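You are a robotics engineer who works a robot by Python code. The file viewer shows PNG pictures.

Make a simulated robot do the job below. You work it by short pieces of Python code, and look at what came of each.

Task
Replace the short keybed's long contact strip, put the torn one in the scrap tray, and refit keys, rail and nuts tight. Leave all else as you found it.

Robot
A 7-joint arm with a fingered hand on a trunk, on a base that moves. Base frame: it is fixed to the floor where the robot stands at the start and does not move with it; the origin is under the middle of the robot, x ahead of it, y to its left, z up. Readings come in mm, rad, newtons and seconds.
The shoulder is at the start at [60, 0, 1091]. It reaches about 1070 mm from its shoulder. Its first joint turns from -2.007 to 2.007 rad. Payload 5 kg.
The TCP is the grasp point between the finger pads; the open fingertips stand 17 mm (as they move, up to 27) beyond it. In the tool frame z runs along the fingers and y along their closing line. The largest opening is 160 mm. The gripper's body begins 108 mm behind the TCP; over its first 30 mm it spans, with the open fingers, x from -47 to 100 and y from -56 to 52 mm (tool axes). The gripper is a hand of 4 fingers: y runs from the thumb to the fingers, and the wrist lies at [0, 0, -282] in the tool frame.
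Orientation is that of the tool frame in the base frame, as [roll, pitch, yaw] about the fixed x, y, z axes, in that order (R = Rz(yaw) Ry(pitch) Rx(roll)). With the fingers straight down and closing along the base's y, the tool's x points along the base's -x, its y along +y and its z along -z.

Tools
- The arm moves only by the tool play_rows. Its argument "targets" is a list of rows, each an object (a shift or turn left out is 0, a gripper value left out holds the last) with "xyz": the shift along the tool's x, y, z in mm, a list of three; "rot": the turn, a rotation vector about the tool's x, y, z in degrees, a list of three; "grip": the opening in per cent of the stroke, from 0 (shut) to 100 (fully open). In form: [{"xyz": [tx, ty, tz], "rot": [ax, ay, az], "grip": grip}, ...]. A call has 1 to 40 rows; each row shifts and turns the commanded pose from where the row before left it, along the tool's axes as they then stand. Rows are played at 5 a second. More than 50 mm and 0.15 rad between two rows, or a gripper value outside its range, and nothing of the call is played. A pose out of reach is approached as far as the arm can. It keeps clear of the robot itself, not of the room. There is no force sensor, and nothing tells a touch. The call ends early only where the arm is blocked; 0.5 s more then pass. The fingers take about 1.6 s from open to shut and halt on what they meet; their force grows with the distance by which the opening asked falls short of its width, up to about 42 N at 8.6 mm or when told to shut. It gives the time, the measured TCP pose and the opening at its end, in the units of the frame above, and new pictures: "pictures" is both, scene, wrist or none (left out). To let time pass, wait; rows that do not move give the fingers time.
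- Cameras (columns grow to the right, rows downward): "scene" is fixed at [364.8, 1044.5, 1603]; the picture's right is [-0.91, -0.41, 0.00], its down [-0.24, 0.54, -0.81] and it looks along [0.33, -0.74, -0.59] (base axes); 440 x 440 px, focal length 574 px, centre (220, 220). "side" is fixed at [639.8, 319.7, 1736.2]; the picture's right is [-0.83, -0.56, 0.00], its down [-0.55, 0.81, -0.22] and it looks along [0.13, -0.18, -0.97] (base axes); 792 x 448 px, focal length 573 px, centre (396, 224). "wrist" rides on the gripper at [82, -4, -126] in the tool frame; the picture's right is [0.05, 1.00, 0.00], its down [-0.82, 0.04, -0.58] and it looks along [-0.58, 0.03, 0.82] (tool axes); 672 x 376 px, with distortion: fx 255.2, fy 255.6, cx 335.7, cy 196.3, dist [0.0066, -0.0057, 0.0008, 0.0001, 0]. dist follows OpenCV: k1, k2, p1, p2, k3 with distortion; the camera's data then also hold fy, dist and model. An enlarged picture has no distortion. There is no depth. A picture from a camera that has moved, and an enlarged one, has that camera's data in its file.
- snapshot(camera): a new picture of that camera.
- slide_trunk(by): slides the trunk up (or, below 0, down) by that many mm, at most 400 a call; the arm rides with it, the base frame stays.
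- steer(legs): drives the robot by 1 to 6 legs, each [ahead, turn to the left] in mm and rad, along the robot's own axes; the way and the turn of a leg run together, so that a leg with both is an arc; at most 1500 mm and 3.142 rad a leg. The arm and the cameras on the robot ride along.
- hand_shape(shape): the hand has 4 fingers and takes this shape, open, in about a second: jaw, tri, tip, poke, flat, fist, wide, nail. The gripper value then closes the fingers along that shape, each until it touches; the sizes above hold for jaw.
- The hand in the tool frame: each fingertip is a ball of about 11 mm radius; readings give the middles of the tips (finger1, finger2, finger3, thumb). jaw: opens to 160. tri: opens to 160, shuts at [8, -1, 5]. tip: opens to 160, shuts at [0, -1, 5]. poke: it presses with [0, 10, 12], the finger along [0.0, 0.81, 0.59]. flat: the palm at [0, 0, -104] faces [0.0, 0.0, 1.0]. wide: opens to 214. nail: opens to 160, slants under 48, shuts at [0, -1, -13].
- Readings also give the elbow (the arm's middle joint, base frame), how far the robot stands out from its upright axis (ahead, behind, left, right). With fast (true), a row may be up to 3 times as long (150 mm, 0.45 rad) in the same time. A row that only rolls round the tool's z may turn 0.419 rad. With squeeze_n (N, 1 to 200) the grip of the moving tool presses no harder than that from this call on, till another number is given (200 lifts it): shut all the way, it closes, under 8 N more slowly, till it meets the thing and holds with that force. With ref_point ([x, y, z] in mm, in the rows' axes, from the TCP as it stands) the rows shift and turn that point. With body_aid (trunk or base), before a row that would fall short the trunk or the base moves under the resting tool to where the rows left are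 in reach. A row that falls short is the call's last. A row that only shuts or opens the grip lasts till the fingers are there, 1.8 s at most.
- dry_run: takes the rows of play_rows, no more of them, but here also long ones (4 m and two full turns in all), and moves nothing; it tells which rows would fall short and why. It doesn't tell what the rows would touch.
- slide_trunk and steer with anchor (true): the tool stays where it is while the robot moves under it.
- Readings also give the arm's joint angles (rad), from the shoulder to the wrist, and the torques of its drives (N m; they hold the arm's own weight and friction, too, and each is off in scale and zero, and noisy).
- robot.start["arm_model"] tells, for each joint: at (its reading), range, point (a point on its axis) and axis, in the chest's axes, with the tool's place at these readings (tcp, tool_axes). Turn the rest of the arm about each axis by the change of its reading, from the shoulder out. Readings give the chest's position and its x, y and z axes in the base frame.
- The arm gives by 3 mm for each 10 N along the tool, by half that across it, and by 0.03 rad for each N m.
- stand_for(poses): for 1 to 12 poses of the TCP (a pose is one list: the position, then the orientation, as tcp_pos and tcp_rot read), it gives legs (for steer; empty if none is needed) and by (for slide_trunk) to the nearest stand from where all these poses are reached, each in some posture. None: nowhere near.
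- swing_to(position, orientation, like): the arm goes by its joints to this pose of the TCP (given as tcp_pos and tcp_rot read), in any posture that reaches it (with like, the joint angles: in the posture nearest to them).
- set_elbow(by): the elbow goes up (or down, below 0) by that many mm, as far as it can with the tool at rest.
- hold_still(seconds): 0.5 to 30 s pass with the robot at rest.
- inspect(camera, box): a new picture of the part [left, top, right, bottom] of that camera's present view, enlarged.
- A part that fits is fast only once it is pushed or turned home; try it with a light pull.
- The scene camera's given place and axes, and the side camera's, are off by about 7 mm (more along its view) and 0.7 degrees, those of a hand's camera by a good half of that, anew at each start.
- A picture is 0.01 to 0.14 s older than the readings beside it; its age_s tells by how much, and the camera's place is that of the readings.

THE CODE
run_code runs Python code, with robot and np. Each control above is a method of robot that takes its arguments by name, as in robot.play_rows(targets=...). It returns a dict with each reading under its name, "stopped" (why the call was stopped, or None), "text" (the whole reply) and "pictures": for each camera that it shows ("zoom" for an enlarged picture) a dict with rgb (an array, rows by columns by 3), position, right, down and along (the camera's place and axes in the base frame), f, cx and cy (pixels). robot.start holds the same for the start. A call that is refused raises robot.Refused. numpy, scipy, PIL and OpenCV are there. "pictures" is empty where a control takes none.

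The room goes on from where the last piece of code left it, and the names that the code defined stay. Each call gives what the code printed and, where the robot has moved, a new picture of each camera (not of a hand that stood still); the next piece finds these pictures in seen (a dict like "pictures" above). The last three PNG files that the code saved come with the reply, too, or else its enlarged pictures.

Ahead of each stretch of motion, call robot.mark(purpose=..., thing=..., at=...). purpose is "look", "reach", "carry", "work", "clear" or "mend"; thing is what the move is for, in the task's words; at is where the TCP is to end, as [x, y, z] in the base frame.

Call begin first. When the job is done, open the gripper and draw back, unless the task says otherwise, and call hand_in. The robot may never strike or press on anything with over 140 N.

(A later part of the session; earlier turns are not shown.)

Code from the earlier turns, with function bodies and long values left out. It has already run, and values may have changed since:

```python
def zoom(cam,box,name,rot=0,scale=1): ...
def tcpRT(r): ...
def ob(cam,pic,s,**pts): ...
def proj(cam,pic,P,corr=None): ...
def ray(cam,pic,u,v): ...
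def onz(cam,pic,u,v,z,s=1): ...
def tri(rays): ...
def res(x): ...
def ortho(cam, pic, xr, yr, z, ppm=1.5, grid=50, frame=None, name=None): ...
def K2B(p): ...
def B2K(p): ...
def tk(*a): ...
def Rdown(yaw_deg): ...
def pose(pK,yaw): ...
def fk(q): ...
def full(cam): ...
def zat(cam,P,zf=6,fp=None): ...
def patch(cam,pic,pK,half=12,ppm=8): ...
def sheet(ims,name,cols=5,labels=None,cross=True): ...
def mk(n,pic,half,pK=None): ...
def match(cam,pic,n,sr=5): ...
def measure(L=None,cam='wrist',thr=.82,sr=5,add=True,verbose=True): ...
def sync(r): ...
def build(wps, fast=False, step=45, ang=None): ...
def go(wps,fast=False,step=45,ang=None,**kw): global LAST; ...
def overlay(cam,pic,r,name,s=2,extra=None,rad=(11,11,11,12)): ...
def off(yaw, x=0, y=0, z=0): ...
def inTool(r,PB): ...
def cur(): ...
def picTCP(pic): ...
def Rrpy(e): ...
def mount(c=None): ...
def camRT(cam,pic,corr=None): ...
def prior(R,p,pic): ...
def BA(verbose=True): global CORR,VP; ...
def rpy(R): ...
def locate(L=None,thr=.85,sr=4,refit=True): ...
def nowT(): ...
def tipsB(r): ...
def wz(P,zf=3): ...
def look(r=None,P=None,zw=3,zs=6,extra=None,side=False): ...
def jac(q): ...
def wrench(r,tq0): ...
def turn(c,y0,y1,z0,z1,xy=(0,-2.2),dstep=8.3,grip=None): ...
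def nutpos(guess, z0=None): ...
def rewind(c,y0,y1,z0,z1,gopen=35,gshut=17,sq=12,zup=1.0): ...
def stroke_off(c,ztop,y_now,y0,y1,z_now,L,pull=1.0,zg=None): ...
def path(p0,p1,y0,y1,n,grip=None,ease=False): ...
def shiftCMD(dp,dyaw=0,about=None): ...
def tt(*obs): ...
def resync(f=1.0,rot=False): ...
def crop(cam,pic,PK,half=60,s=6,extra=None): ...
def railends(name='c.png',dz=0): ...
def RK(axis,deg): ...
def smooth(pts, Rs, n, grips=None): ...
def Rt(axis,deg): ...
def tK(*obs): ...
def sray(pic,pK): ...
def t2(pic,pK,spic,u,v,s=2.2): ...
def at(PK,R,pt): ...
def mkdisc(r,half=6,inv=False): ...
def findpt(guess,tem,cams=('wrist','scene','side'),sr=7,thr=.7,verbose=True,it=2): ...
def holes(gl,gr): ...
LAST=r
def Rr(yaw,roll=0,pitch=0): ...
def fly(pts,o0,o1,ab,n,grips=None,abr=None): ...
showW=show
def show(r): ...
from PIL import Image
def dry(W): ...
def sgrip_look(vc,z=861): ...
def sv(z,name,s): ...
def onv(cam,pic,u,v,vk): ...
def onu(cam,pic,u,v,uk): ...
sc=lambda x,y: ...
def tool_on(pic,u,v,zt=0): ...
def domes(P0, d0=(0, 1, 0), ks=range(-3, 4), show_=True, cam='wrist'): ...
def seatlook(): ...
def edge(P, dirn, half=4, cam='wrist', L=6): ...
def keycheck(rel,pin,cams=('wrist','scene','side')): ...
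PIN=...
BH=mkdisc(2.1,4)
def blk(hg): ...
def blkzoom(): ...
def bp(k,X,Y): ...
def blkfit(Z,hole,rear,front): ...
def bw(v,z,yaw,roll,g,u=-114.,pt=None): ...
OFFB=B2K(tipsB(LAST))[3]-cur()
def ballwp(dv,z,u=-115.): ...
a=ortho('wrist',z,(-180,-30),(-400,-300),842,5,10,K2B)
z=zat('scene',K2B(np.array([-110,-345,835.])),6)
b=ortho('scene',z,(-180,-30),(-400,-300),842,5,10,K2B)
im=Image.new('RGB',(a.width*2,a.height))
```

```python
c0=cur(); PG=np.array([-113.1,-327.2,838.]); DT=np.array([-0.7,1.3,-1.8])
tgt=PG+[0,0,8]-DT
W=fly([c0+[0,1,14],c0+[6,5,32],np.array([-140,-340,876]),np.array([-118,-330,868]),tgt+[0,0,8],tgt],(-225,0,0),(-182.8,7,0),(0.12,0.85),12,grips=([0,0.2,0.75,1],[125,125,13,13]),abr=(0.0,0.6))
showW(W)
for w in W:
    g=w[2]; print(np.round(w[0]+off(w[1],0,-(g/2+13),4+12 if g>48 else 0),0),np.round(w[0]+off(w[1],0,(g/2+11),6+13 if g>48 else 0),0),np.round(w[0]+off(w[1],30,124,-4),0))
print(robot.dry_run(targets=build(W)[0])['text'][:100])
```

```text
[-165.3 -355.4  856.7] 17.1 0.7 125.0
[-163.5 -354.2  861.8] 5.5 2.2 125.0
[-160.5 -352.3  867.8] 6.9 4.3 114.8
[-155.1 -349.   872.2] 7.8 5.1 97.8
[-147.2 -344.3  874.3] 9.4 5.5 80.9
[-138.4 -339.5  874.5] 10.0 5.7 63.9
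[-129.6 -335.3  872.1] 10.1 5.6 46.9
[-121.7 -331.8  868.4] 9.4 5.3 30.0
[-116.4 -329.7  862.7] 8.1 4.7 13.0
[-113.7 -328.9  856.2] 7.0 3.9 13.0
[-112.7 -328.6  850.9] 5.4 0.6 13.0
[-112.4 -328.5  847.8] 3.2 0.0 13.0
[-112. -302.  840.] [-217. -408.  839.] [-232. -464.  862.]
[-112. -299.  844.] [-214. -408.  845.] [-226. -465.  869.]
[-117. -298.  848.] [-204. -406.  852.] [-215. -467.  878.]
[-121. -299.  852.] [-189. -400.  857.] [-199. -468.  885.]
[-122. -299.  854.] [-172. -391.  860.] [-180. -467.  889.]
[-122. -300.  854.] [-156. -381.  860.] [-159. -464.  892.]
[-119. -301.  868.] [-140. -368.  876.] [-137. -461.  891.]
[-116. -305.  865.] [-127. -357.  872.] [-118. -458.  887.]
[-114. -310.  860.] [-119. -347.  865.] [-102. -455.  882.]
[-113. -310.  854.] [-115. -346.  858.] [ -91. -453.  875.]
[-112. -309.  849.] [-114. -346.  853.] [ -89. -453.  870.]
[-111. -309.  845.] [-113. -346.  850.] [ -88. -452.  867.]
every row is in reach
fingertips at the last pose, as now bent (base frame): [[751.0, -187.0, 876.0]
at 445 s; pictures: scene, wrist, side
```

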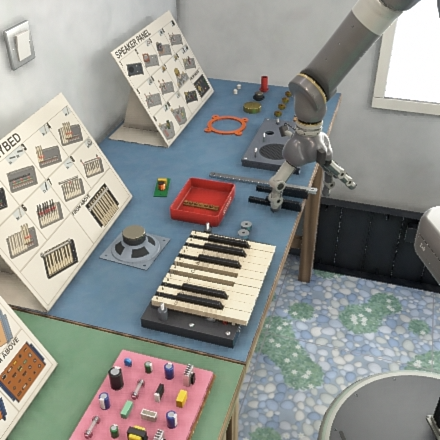

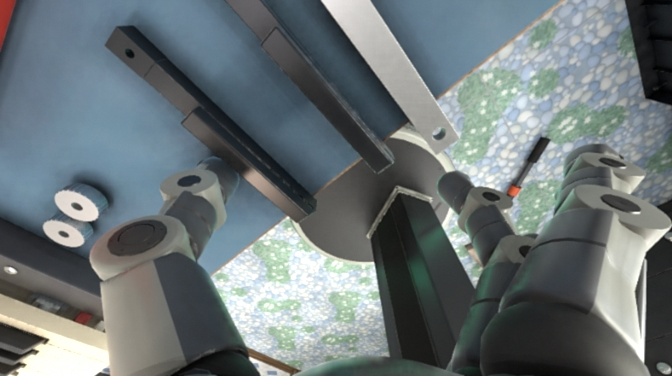

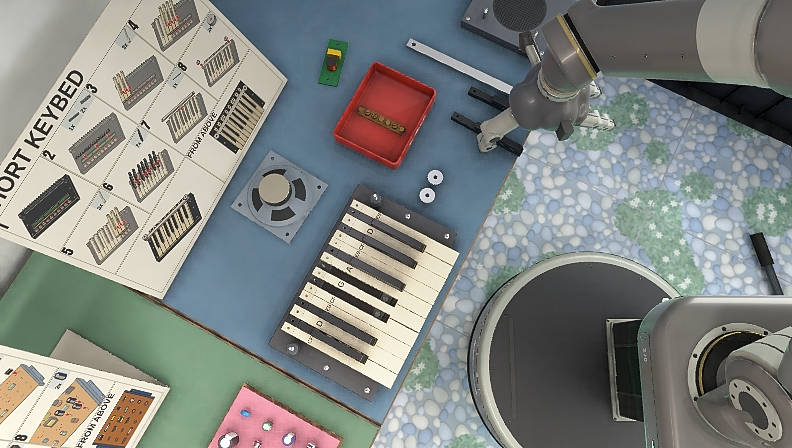

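```python
W=fly([c0+[0,1,14],c0+[5,5,34],np.array([-140,-340,879]),np.array([-118,-330,872]),tgt+[0,0,9],tgt],(-225,0,0),(-182.8,7,0),(0.12,0.85),12,grips=([0,0.17,0.67,1],[125,125,13,13]),abr=(0.0,0.6))
robot.mark(purpose='reach',thing='black key G#',at=K2B(PG).tolist())
r=go(W)
locate(refit=False)
Z=blkzoom(); blk([-49.2,-330.4,831.9])
a=zat('scene',K2B(PG),6); sv(a,'a.png',2)
```

```text
t 447.8 K [-114.26 -328.21  846.4 ] rpy [  6.97  -0.11 177.34] w 17.4 stop None
  q [ 1.07  0.47  0.22  2.05 -0.56  0.73  1.34] tq [  0.77 -31.88  -1.28  -8.34  -0.16  -0.08  -0.19] tips [[30.2, 124.4, -14.5], [-0.5, 18.6, -12.5], [-29.9, 125.6, -15.2], [0.2, -21.5, -14.3]]
  rows 12 err K [-1.86  0.29 -1.4 ] rot [0.04 0.11 0.14]
located by [] K [-114.24 -327.92  846.18] rpy [  6.94  -0.15 177.33] minus cmd [-1.84  0.58 -1.62]
['wrist 0.60', 'scene 0.95', 'side 0.98'] [ -49.23 -329.83  832.39] True
hole in tool [65.07 -2.76 13.39] rel [ 65.02  -1.91 -13.79] [  6.94  -0.15 177.33]
at 448 s; pictures: scene, wrist, side, b.png, a.png
```

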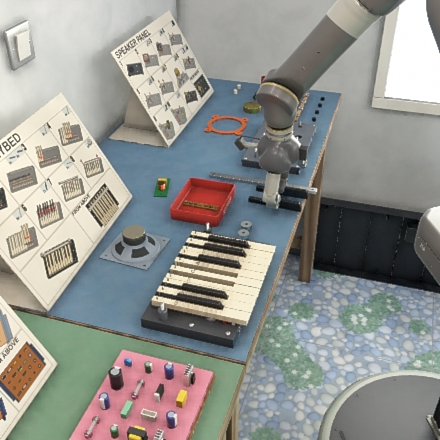

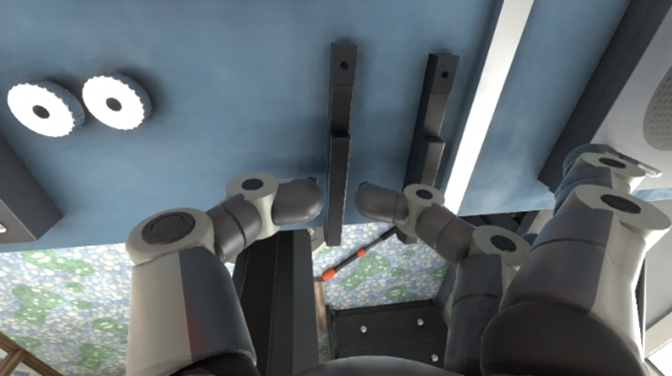

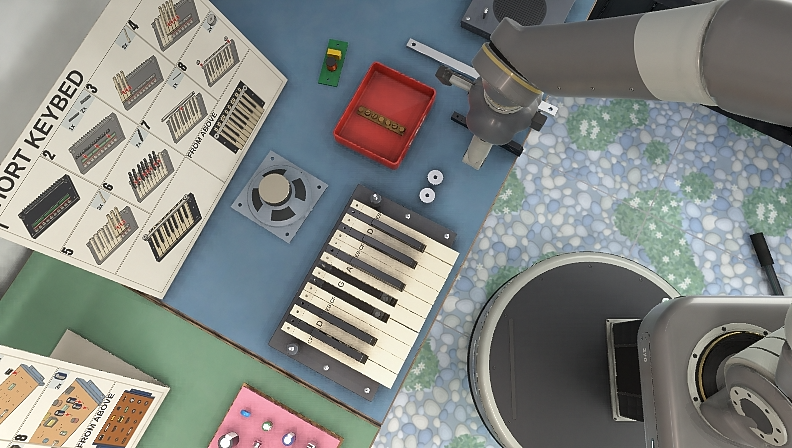

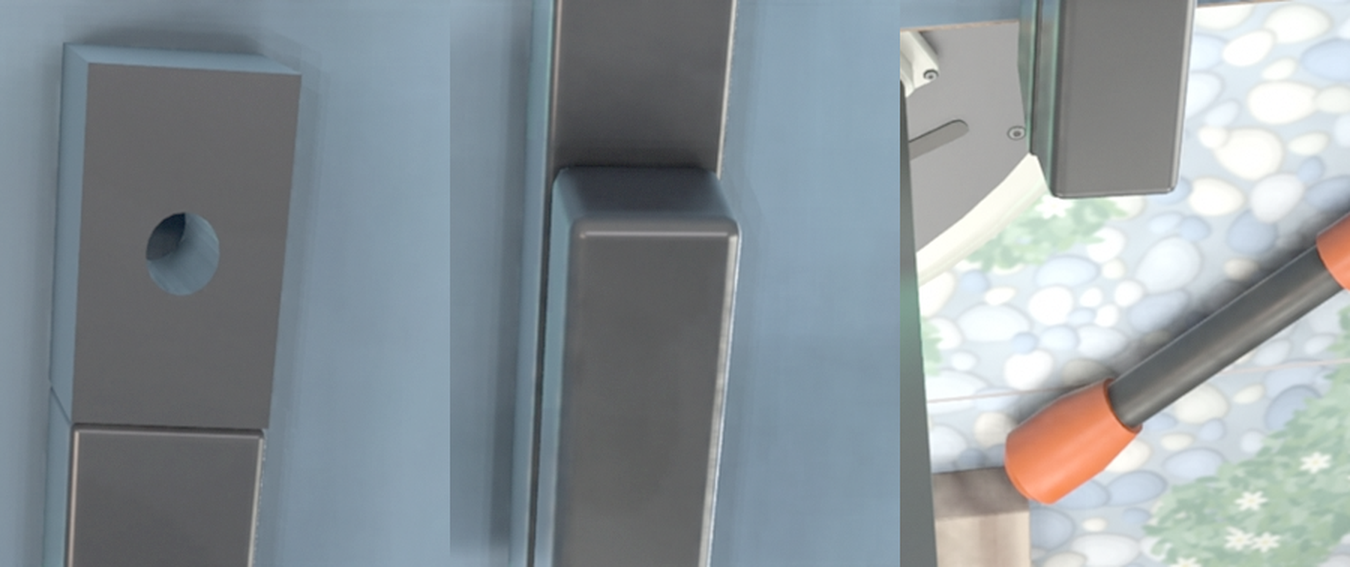

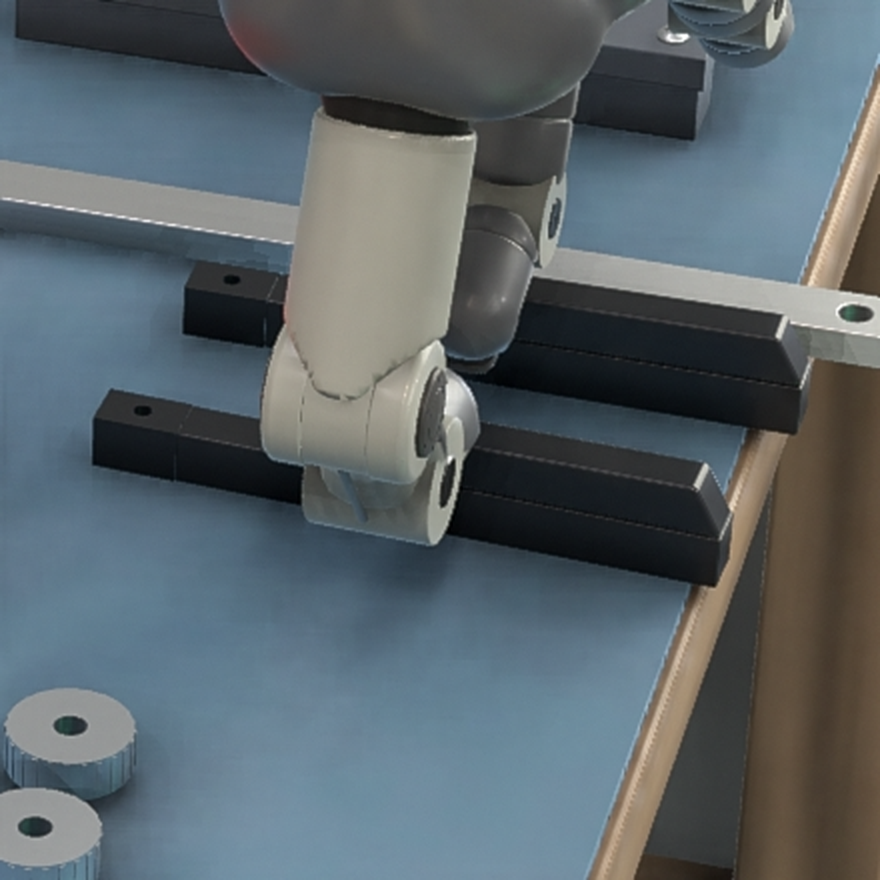

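```python
TILTW=200; x=blkfit(Z,(183,253),(655,231),(1114,194))
print(cur())
```

```text
hole [ -50.37 -330.6   831.18] rel [ 63.87  -2.68 -15.  ] yaw -2.791270183815583 tail up 0.011399233333740036 top at pinch rel [ 0.07  0.43 -4.71] rms 0.13150004165804366
[-112.4 -328.5  847.8]
at 448 s; pictures: none, as the robot has not moved
```

```python
c0=cur()
r=go([(c0+[0,-0.4,-4.8],None,None,1),(c0+[0,-0.6,-8.2],None,None,1)])
locate(refit=False)
Z=blkzoom()
```

```text
t 448.6 K [-113.91 -328.65  838.9 ] rpy [  6.97  -0.11 177.34] w 14.3 stop None
  q [ 1.06  0.48  0.22  2.05 -0.56  0.71  1.35] tq [  0.55 -32.12  -1.37  -8.18  -0.23  -0.06  -0.23] tips [[30.1, 124.1, -15.1], [0.2, 16.3, -11.9], [-29.9, 125.6, -15.2], [0.1, -20.6, -14.1]]
  rows 2 err K [-1.51  0.45 -0.7 ] rot [0.04 0.11 0.14]
located by [] K [-113.88 -328.17  838.95] rpy [  6.96  -0.1  177.27] minus cmd [-1.48  0.93 -0.65]
at 449 s; pictures: scene, wrist, side, b.png
```

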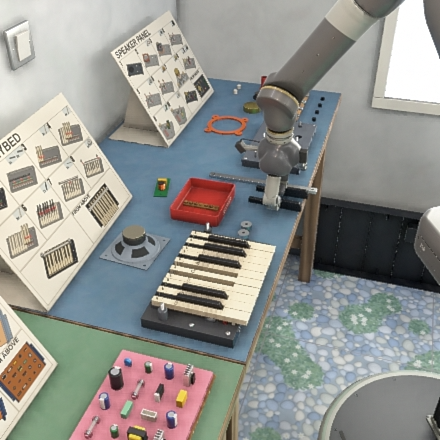

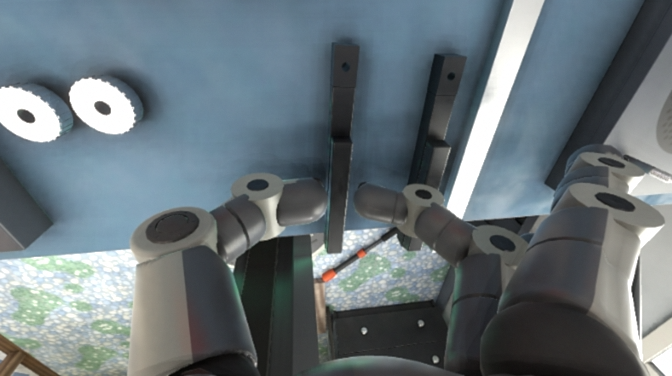

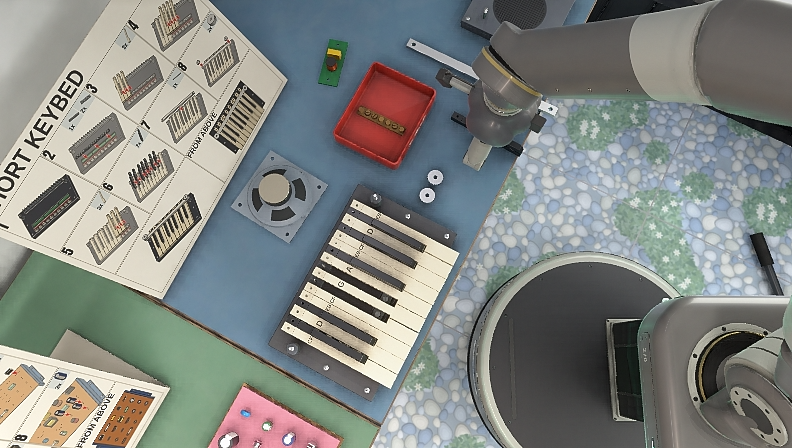

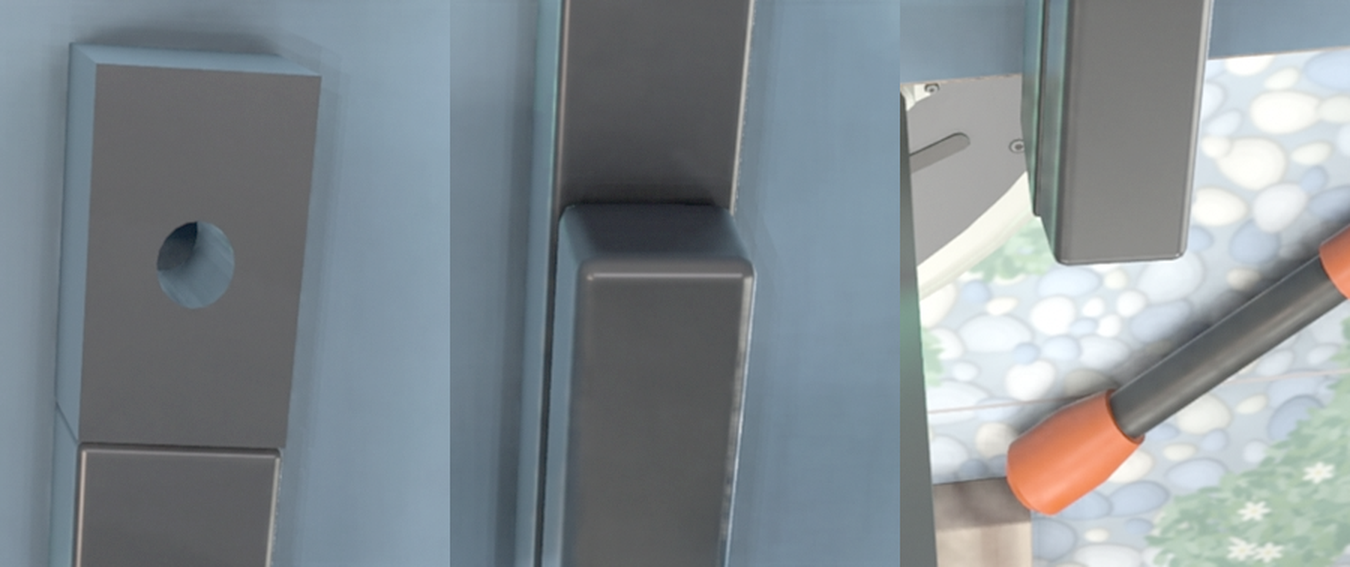

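```python
x=blkfit(Z,(196,265),(668,273),(1120,262))
```

```text
hole [ -49.41 -330.44  831.73] rel [64.47 -2.27 -7.22] yaw -2.8407283485229637 tail up 0.009446674909463763 top at pinch rel [0.08 0.93 3.07] rms 0.09895283571965123
at 449 s; pictures: none, as the robot has not moved
```

```python
c0=cur()+[0,0,-0.8]
r=go([(c0,None,None,1),(c0,None,0,1),(c0+[0,0,3],None,0,1),(c0+[0,0,9],None,0,1),(c0+[0,0,18],None,0,1)],squeeze_n=7)
locate(refit=False)
Z=blkzoom()
a=zat('scene',K2B(cur()),6); sv(a,'a.png',2)
```

```text
t 450.7 K [-113.36 -328.21  855.7 ] rpy [  6.97  -0.11 177.34] w 2.1 stop None
  q [ 1.07  0.45  0.22  2.04 -0.55  0.75  1.32] tq [  0.68 -31.15  -1.32  -8.72  -0.15   0.13  -0.27] tips [[30.2, 98.8, 2.5], [-0.3, 10.6, -12.5], [-30.0, 98.5, 2.7], [0.6, -15.1, -13.7]]
  rows 5 err K [-0.96  0.89 -1.1 ] rot [0.04 0.11 0.14]
located by [] K [-113.32 -328.47  855.43] rpy [  6.96  -0.1  177.29] minus cmd [-0.92  0.63 -1.37]
at 451 s; pictures: scene, wrist, side, b.png, a.png
```

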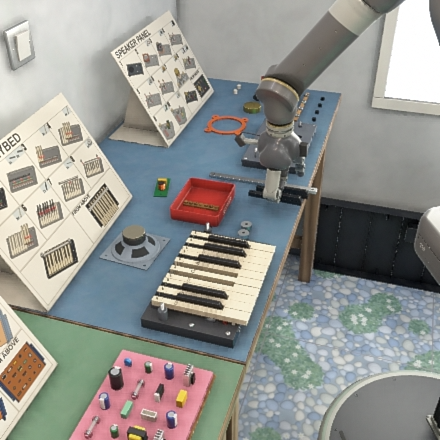

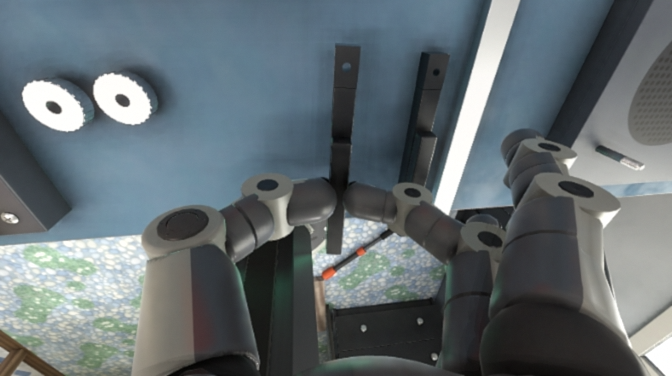

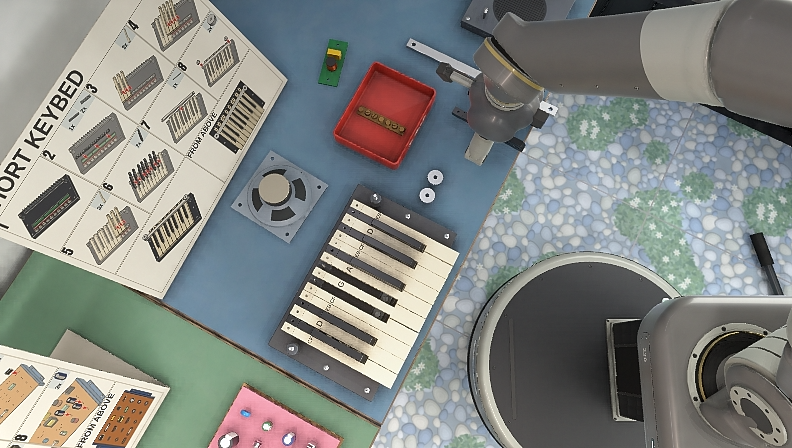

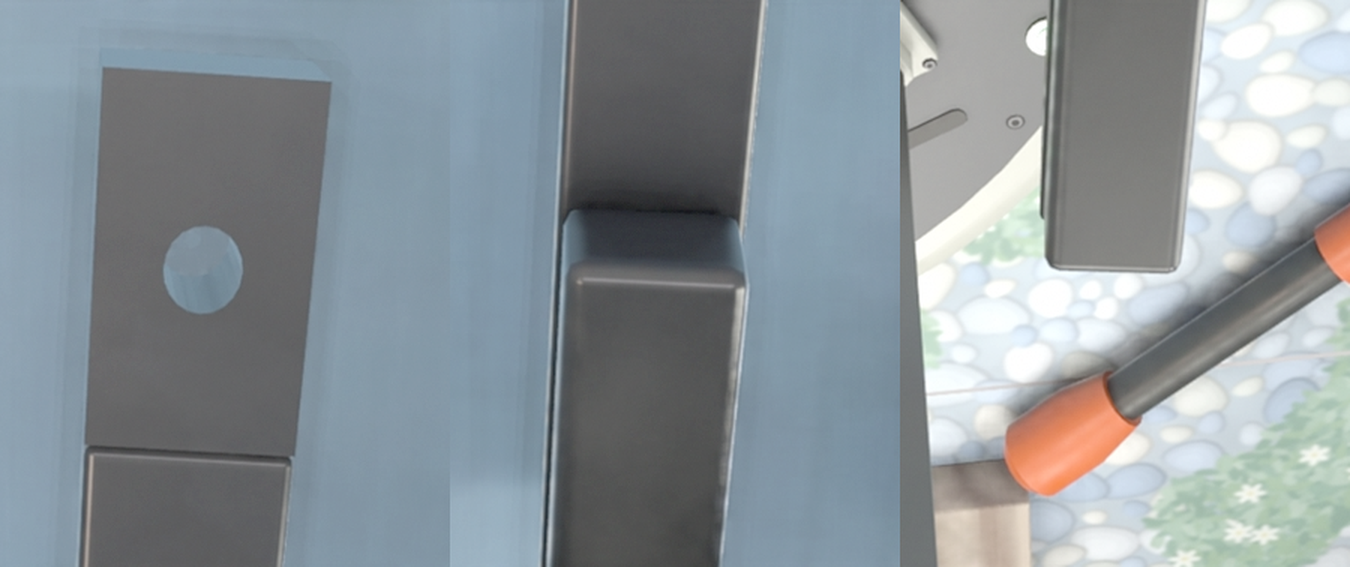

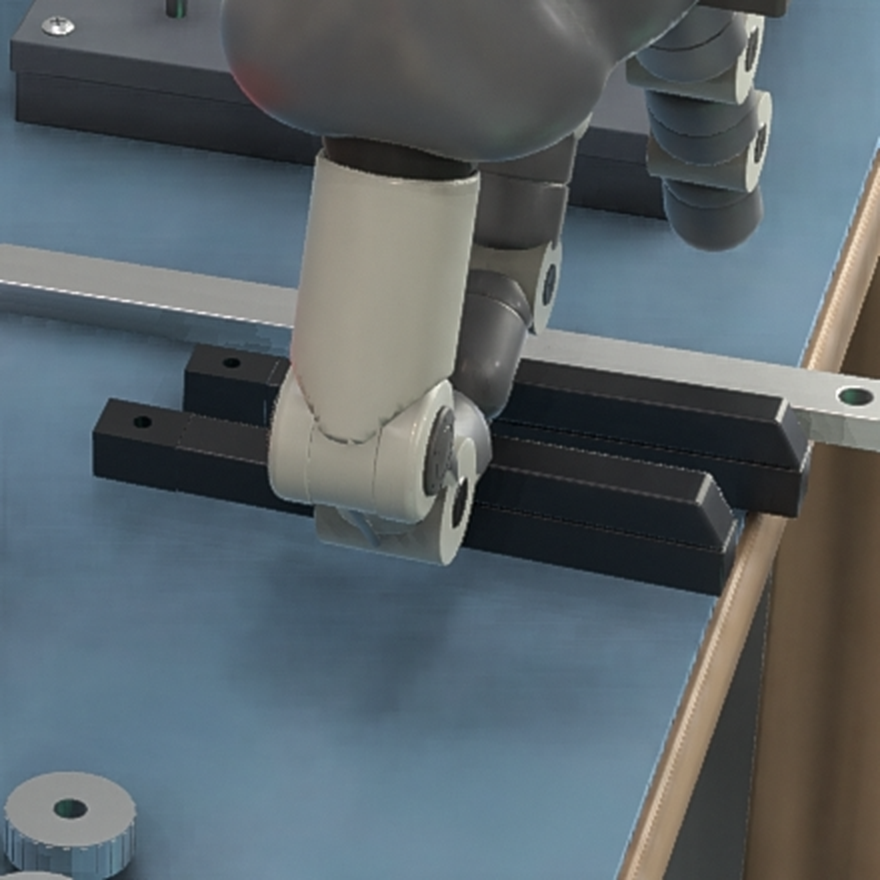

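```python
TILTW=3; x=blkfit(Z,(203,270),(660,279),(1114,269)); print(PIN); print(cur())
```

```text
hole [ -48.61 -330.49  850.31] rel [64.71 -2.02 -5.11] yaw -3.0382095267306823 tail up 0.7238330251354469 top at pinch rel [-0.03  1.41  4.37] rms 0.18694377139685223
{'E': (19.3, 51.3), 'F': (19.35, 38.0), 'F#': (19.35, 25.0), 'G': (19.4, 12.0), 'G#': (19.4, -1.1), 'A': (19.4, -14.1), 'A#': (19.45, -27.0), 'B': (19.5, -40.1)}
[-112.4 -329.1  856.8]
at 451 s; pictures: none, as the robot has not moved
```

```python
c0=cur(); tgt=np.array([-44.4,-3.4,892.5])
W=fly([c0+[0,2,20],c0+[8,30,46],np.array([-80,-190,910]),np.array([-52,-60,910]),tgt+[0,-8,12],tgt],(-182.8,7,0),(-179.8,7,0),(0.2,0.8),16)
showW(W)
print(robot.dry_run(targets=build(W)[0])['text'][:100])
```

```text
[-110.7 -321.1  882.4] 26.8 0.0 None
[-107.9 -311.1  891.3] 13.6 0.0 None
[-104.1 -296.7  900.4] 17.5 0.0 None
[ -99.3 -276.2  904.2] 21.4 0.2 None
[ -93.8 -251.7  905.9] 25.2 0.3 None
[ -87.8 -224.9  907.7] 27.5 0.3 None
[ -81.5 -196.7  909.4] 29.0 0.4 None
[ -75.2 -167.6  910. ] 29.8 0.4 None
[ -68.9 -138.5  910. ] 29.8 0.4 None
[ -62.8 -110.1  910. ] 29.0 0.4 None
[-57.  -83.3 910. ] 27.5 0.3 None
[-52.  -58.6 909.4] 25.2 0.3 None
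[-48.4 -36.9 907.3] 22.1 0.2 None
[-45.9 -19.7 904. ] 17.7 0.0 None
[-44.7  -9.  897.9] 12.4 0.0 None
[-44.4  -3.4 892.5] 7.8 0.0 None
every row is in reach
fingertips at the last pose, as now bent (base frame): [[786.0, 168.0, 901.0],
at 451 s; pictures: scene, wrist, side
```

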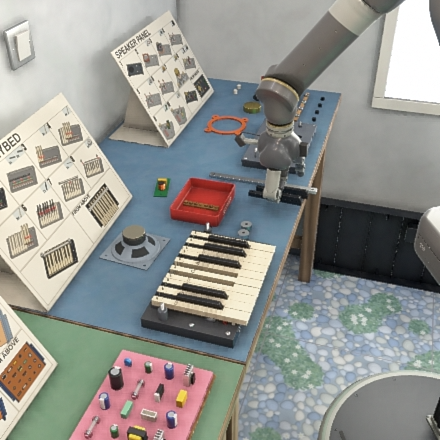

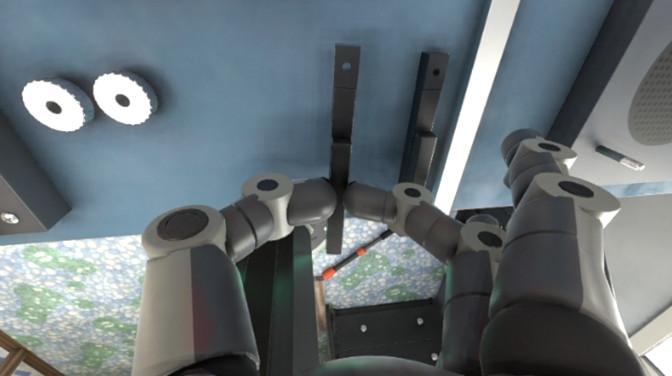

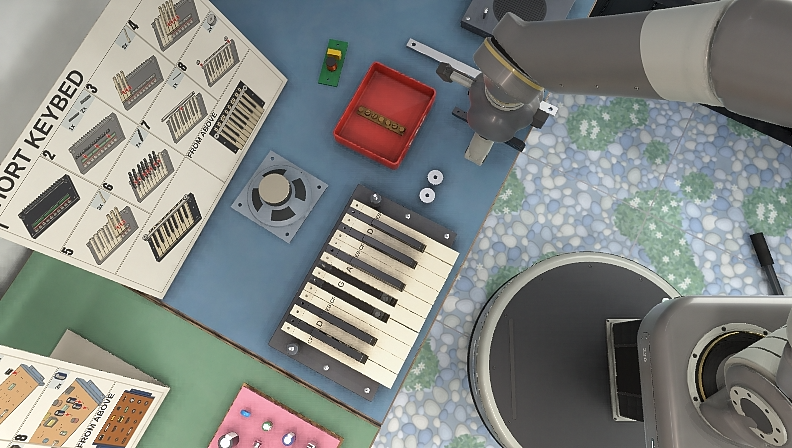

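```python
W=[(c0+[0.3,1,6],None,None,1),(c0+[0.8,3.5,15],None,None,1)]+W
robot.mark(purpose='carry',thing='black key G#',at=K2B(np.array([-45.3,-2.5,877])).tolist())
r=go(W)
locate(refit=False)
Z=blkzoom(); blk([19.4,-1.1,885.5])
a=zat('scene',K2B(cur()+[15,0,-15]),6); sv(a,'a.png',2)
```

```text
t 454.8 K [-45.4   -3.01 893.2 ] rpy [   6.62    0.11 -179.97] w 2.1 stop None
  q [ 0.52  0.5   0.39  1.87 -0.66  1.02  1.86] tq [  0.93 -33.37  -0.46  -9.47  -0.2    0.16  -0.27] tips [[29.6, 94.5, 5.1], [-0.3, 10.6, -12.5], [-30.4, 96.7, 3.7], [0.6, -15.1, -13.7]]
  rows 18 err K [-1.    0.39  0.7 ] rot [ 0.38 -0.11 -0.17]
located by ['tD', 'tE', 'tF', 'tG', 'tB', 'tC2'] K [-45.2   -2.78 893.29] rpy [  6.63   0.17 179.99] minus cmd [-0.8   0.62  0.79]
['wrist 0.42', 'scene 0.98', 'side 0.00'] [ 20.38  -4.2  885.5 ] z assumed
hole in tool [65.55  0.48  8.09] rel [65.57 -1.42 -7.79] [  6.63   0.17 179.99]
at 455 s; pictures: scene, wrist, side, b.png, a.png
```

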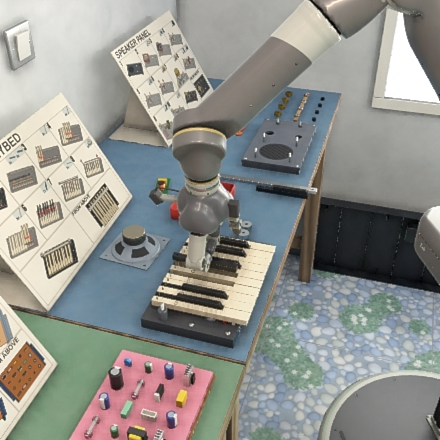

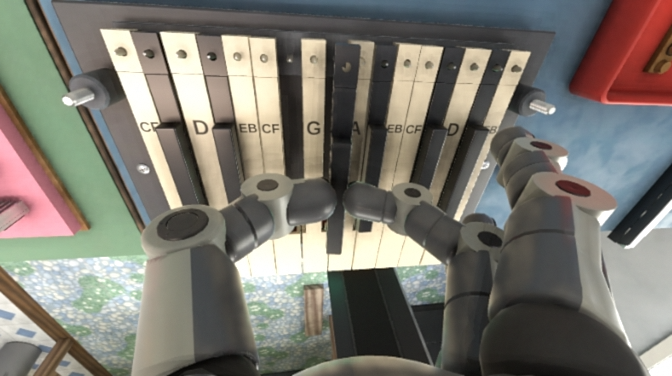

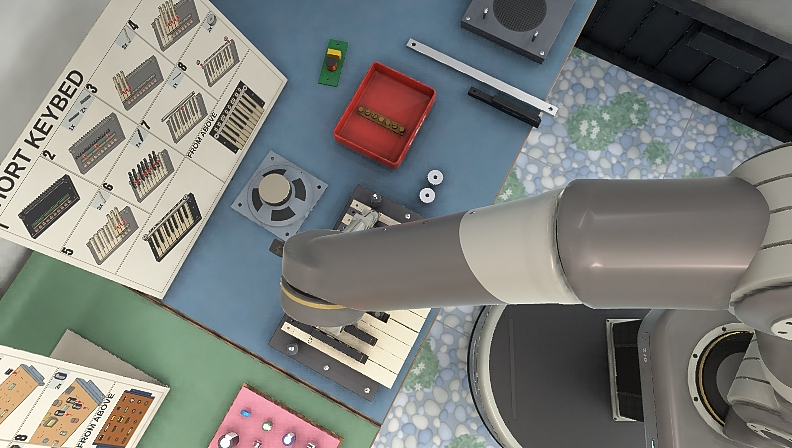

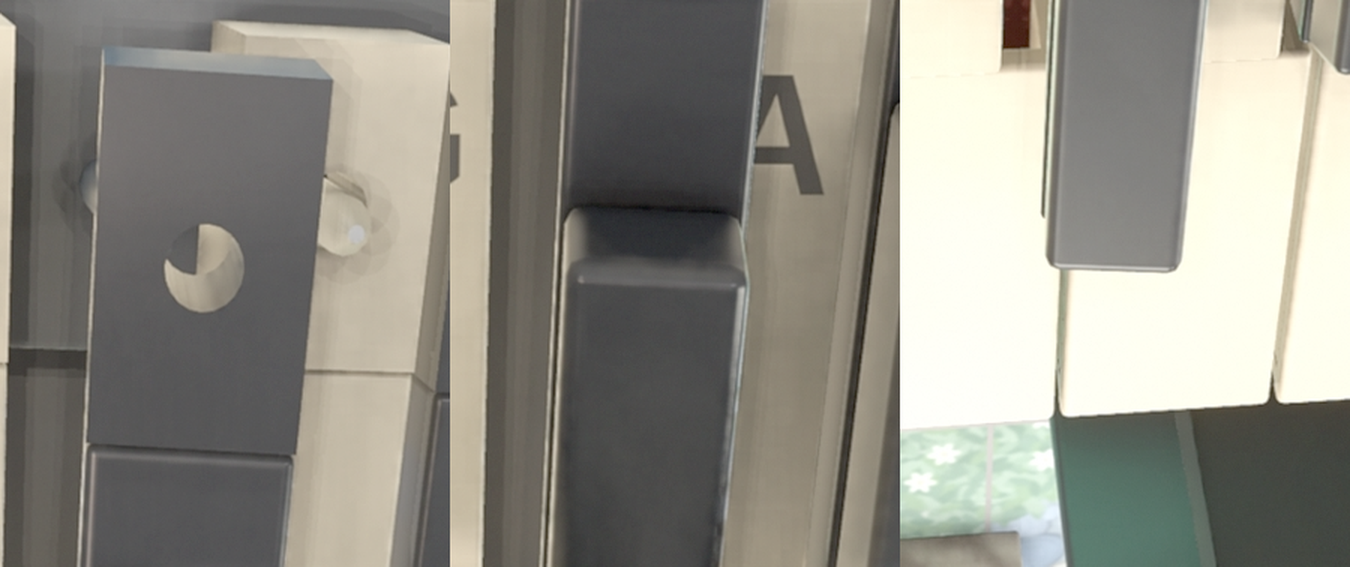

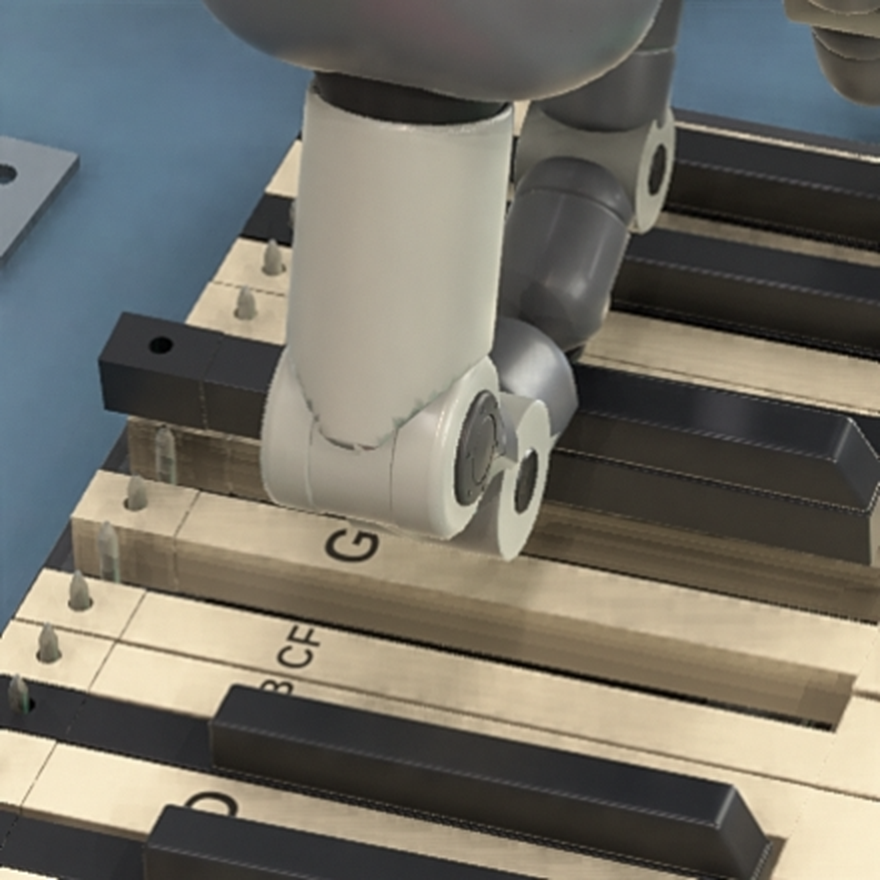

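```python
x=blkfit(Z,(204,268),(660,278),(1114,269))
r1=ray('wrist',Z[0],*bp(0,204,268)); r2=ray('scene',a,161.5/2,345/2)
print('hole',B2K(tri([r1,r2])))
r1=ray('wrist',Z[2],*bp(2,1114,269)); r2=ray('scene',a,841/2,392/2)
print('pin G# by scene at z 870.4',onz('scene',a,163/2,425/2,870.4) if 0 else B2K(ray('scene',a,163/2,425/2)[0]+ray('scene',a,163/2,425/2)[1]*(870.4-ray('scene',a,163/2,425/2)[0][2])/ray('scene',a,163/2,425/2)[1][2]))
```

```text
hole [ 19.68  -1.74 888.64] rel [64.88  1.03 -4.65] yaw -0.3305548000756827 tail up 1.0090966028926875 top at pinch rel [-0.17  1.41  4.51] rms 0.18493104282025918
hole [ 19.47  -2.32 887.26]
pin G# by scene at z 870.4 [ 19.89  -1.89 870.4 ]
at 455 s; pictures: none, as the robot has not moved
```

```python
c0=cur()
r=go([(c0+[0,1.2,-2],Rr(-179.6,7.3),None,1),(c0+[0,1.5,-5],Rr(-179.6,7.7),None,1),(c0+[0,1.6,-8],Rr(-179.6,8),None,1),(c0+[0,1.6,-10.5],Rr(-179.6,8.2),None,1)])
locate(refit=False)
Z=blkzoom()
a=zat('scene',K2B(cur()+[15,0,-15]),6); sv(a,'a.png',2)
```

```text
t 455.8 K [-44.67  -1.08 881.4 ] rpy [   7.88    0.29 -179.57] w 2.2 stop None
  q [ 0.49  0.52  0.37  1.87 -0.69  1.01  1.9 ] tq [ -0.03 -33.37  -0.55  -9.53  -0.19   0.12  -0.25] tips [[29.6, 94.5, 5.1], [0.3, 11.5, -10.8], [-30.4, 96.7, 3.7], [0.6, -15.2, -13.1]]
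  rows 4 err K [-0.27  0.72 -0.6 ] rot [ 0.32 -0.28  0.03]
located by ['kFR', 'tD', 'tE', 'tF', 'tG', 'tA', 'tB', 'tC2', 'g2', 'g9'] K [-45.29  -1.31 882.09] rpy [   7.92    0.18 -179.63] minus cmd [-0.89  0.49  0.09]
at 456 s; pictures: scene, wrist, side, b.png, a.png
```

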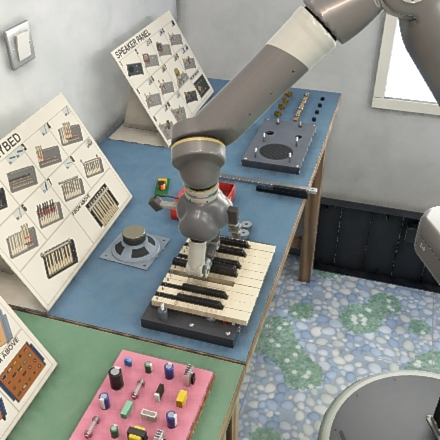

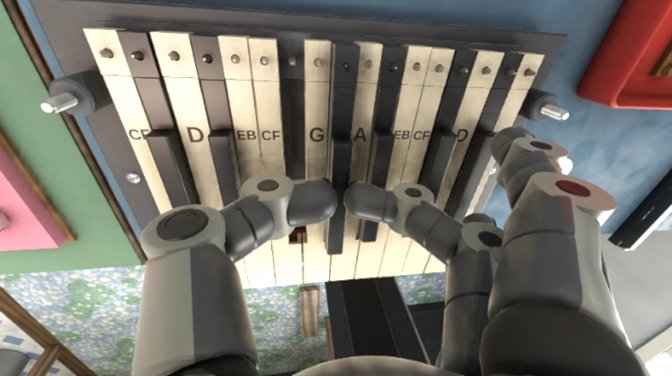

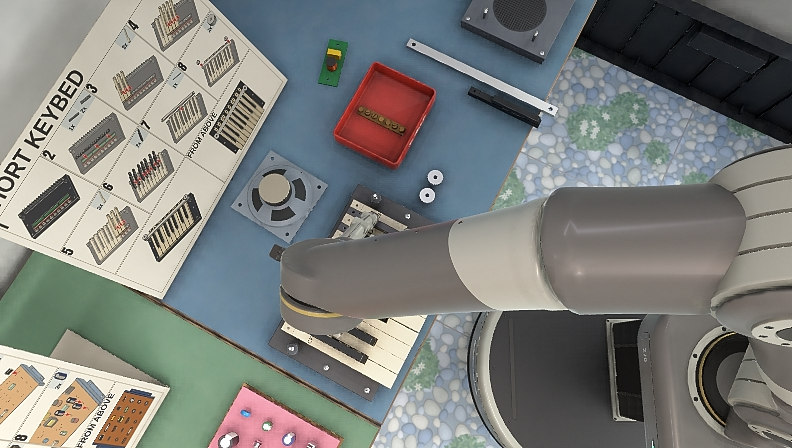

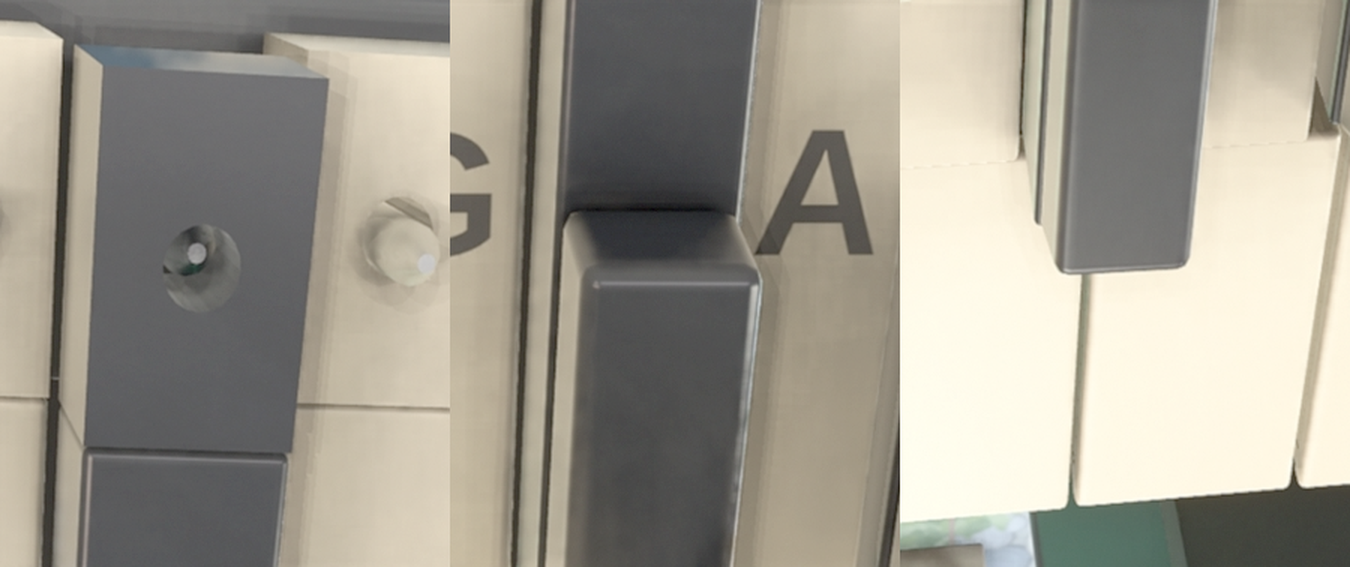

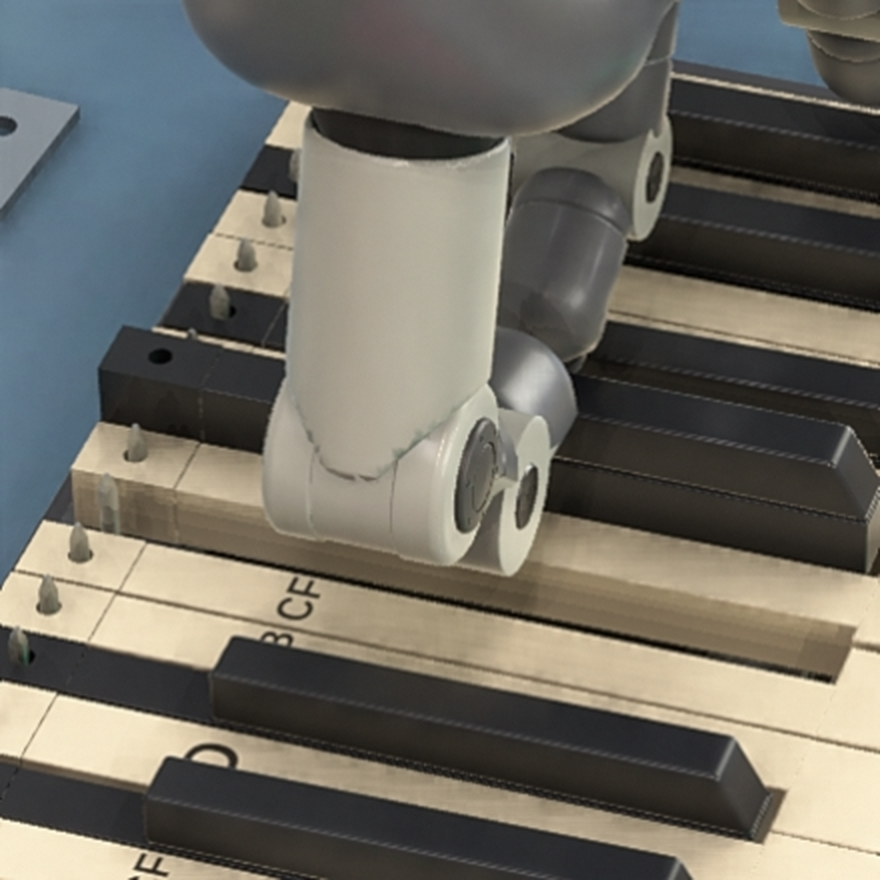

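```python
c0=cur()
r=go([(c0+[0,0,-3],Rr(-179.6,8.6),None,1),(c0+[0,0,-5.6],Rr(-179.6,8.8),None,1),(None,None,None,1),(None,None,13,1)])
locate(refit=False)
Z=blkzoom()
a=zat('scene',K2B(cur()+[0,0,-10]),6); sv(a,'a.png',2)
```

```text
t 457.7 K [-45.69  -1.17 874.6 ] rpy [   8.57   -0.06 -179.57] w 13.1 stop None
  q [ 0.5   0.54  0.39  1.86 -0.72  1.02  1.92] tq [  0.3  -33.43  -0.63  -9.55  -0.29   0.26  -0.23] tips [[30.6, 123.4, -12.9], [-0.1, 16.4, -11.9], [-30.1, 122.5, -13.0], [0.0, -19.1, -13.7]]
  rows 4 err K [-1.29  0.63 -1.8 ] rot [0.23 0.06 0.03]
located by ['kFR', 'tD', 'tE', 'tF', 'tG', 'tA', 'tB', 'tC2', 'g2', 'g9'] K [-45.48  -1.25 876.25] rpy [   8.52   -0.17 -179.66] minus cmd [-1.08  0.55 -0.15]
at 458 s; pictures: scene, wrist, side, b.png, a.png
```

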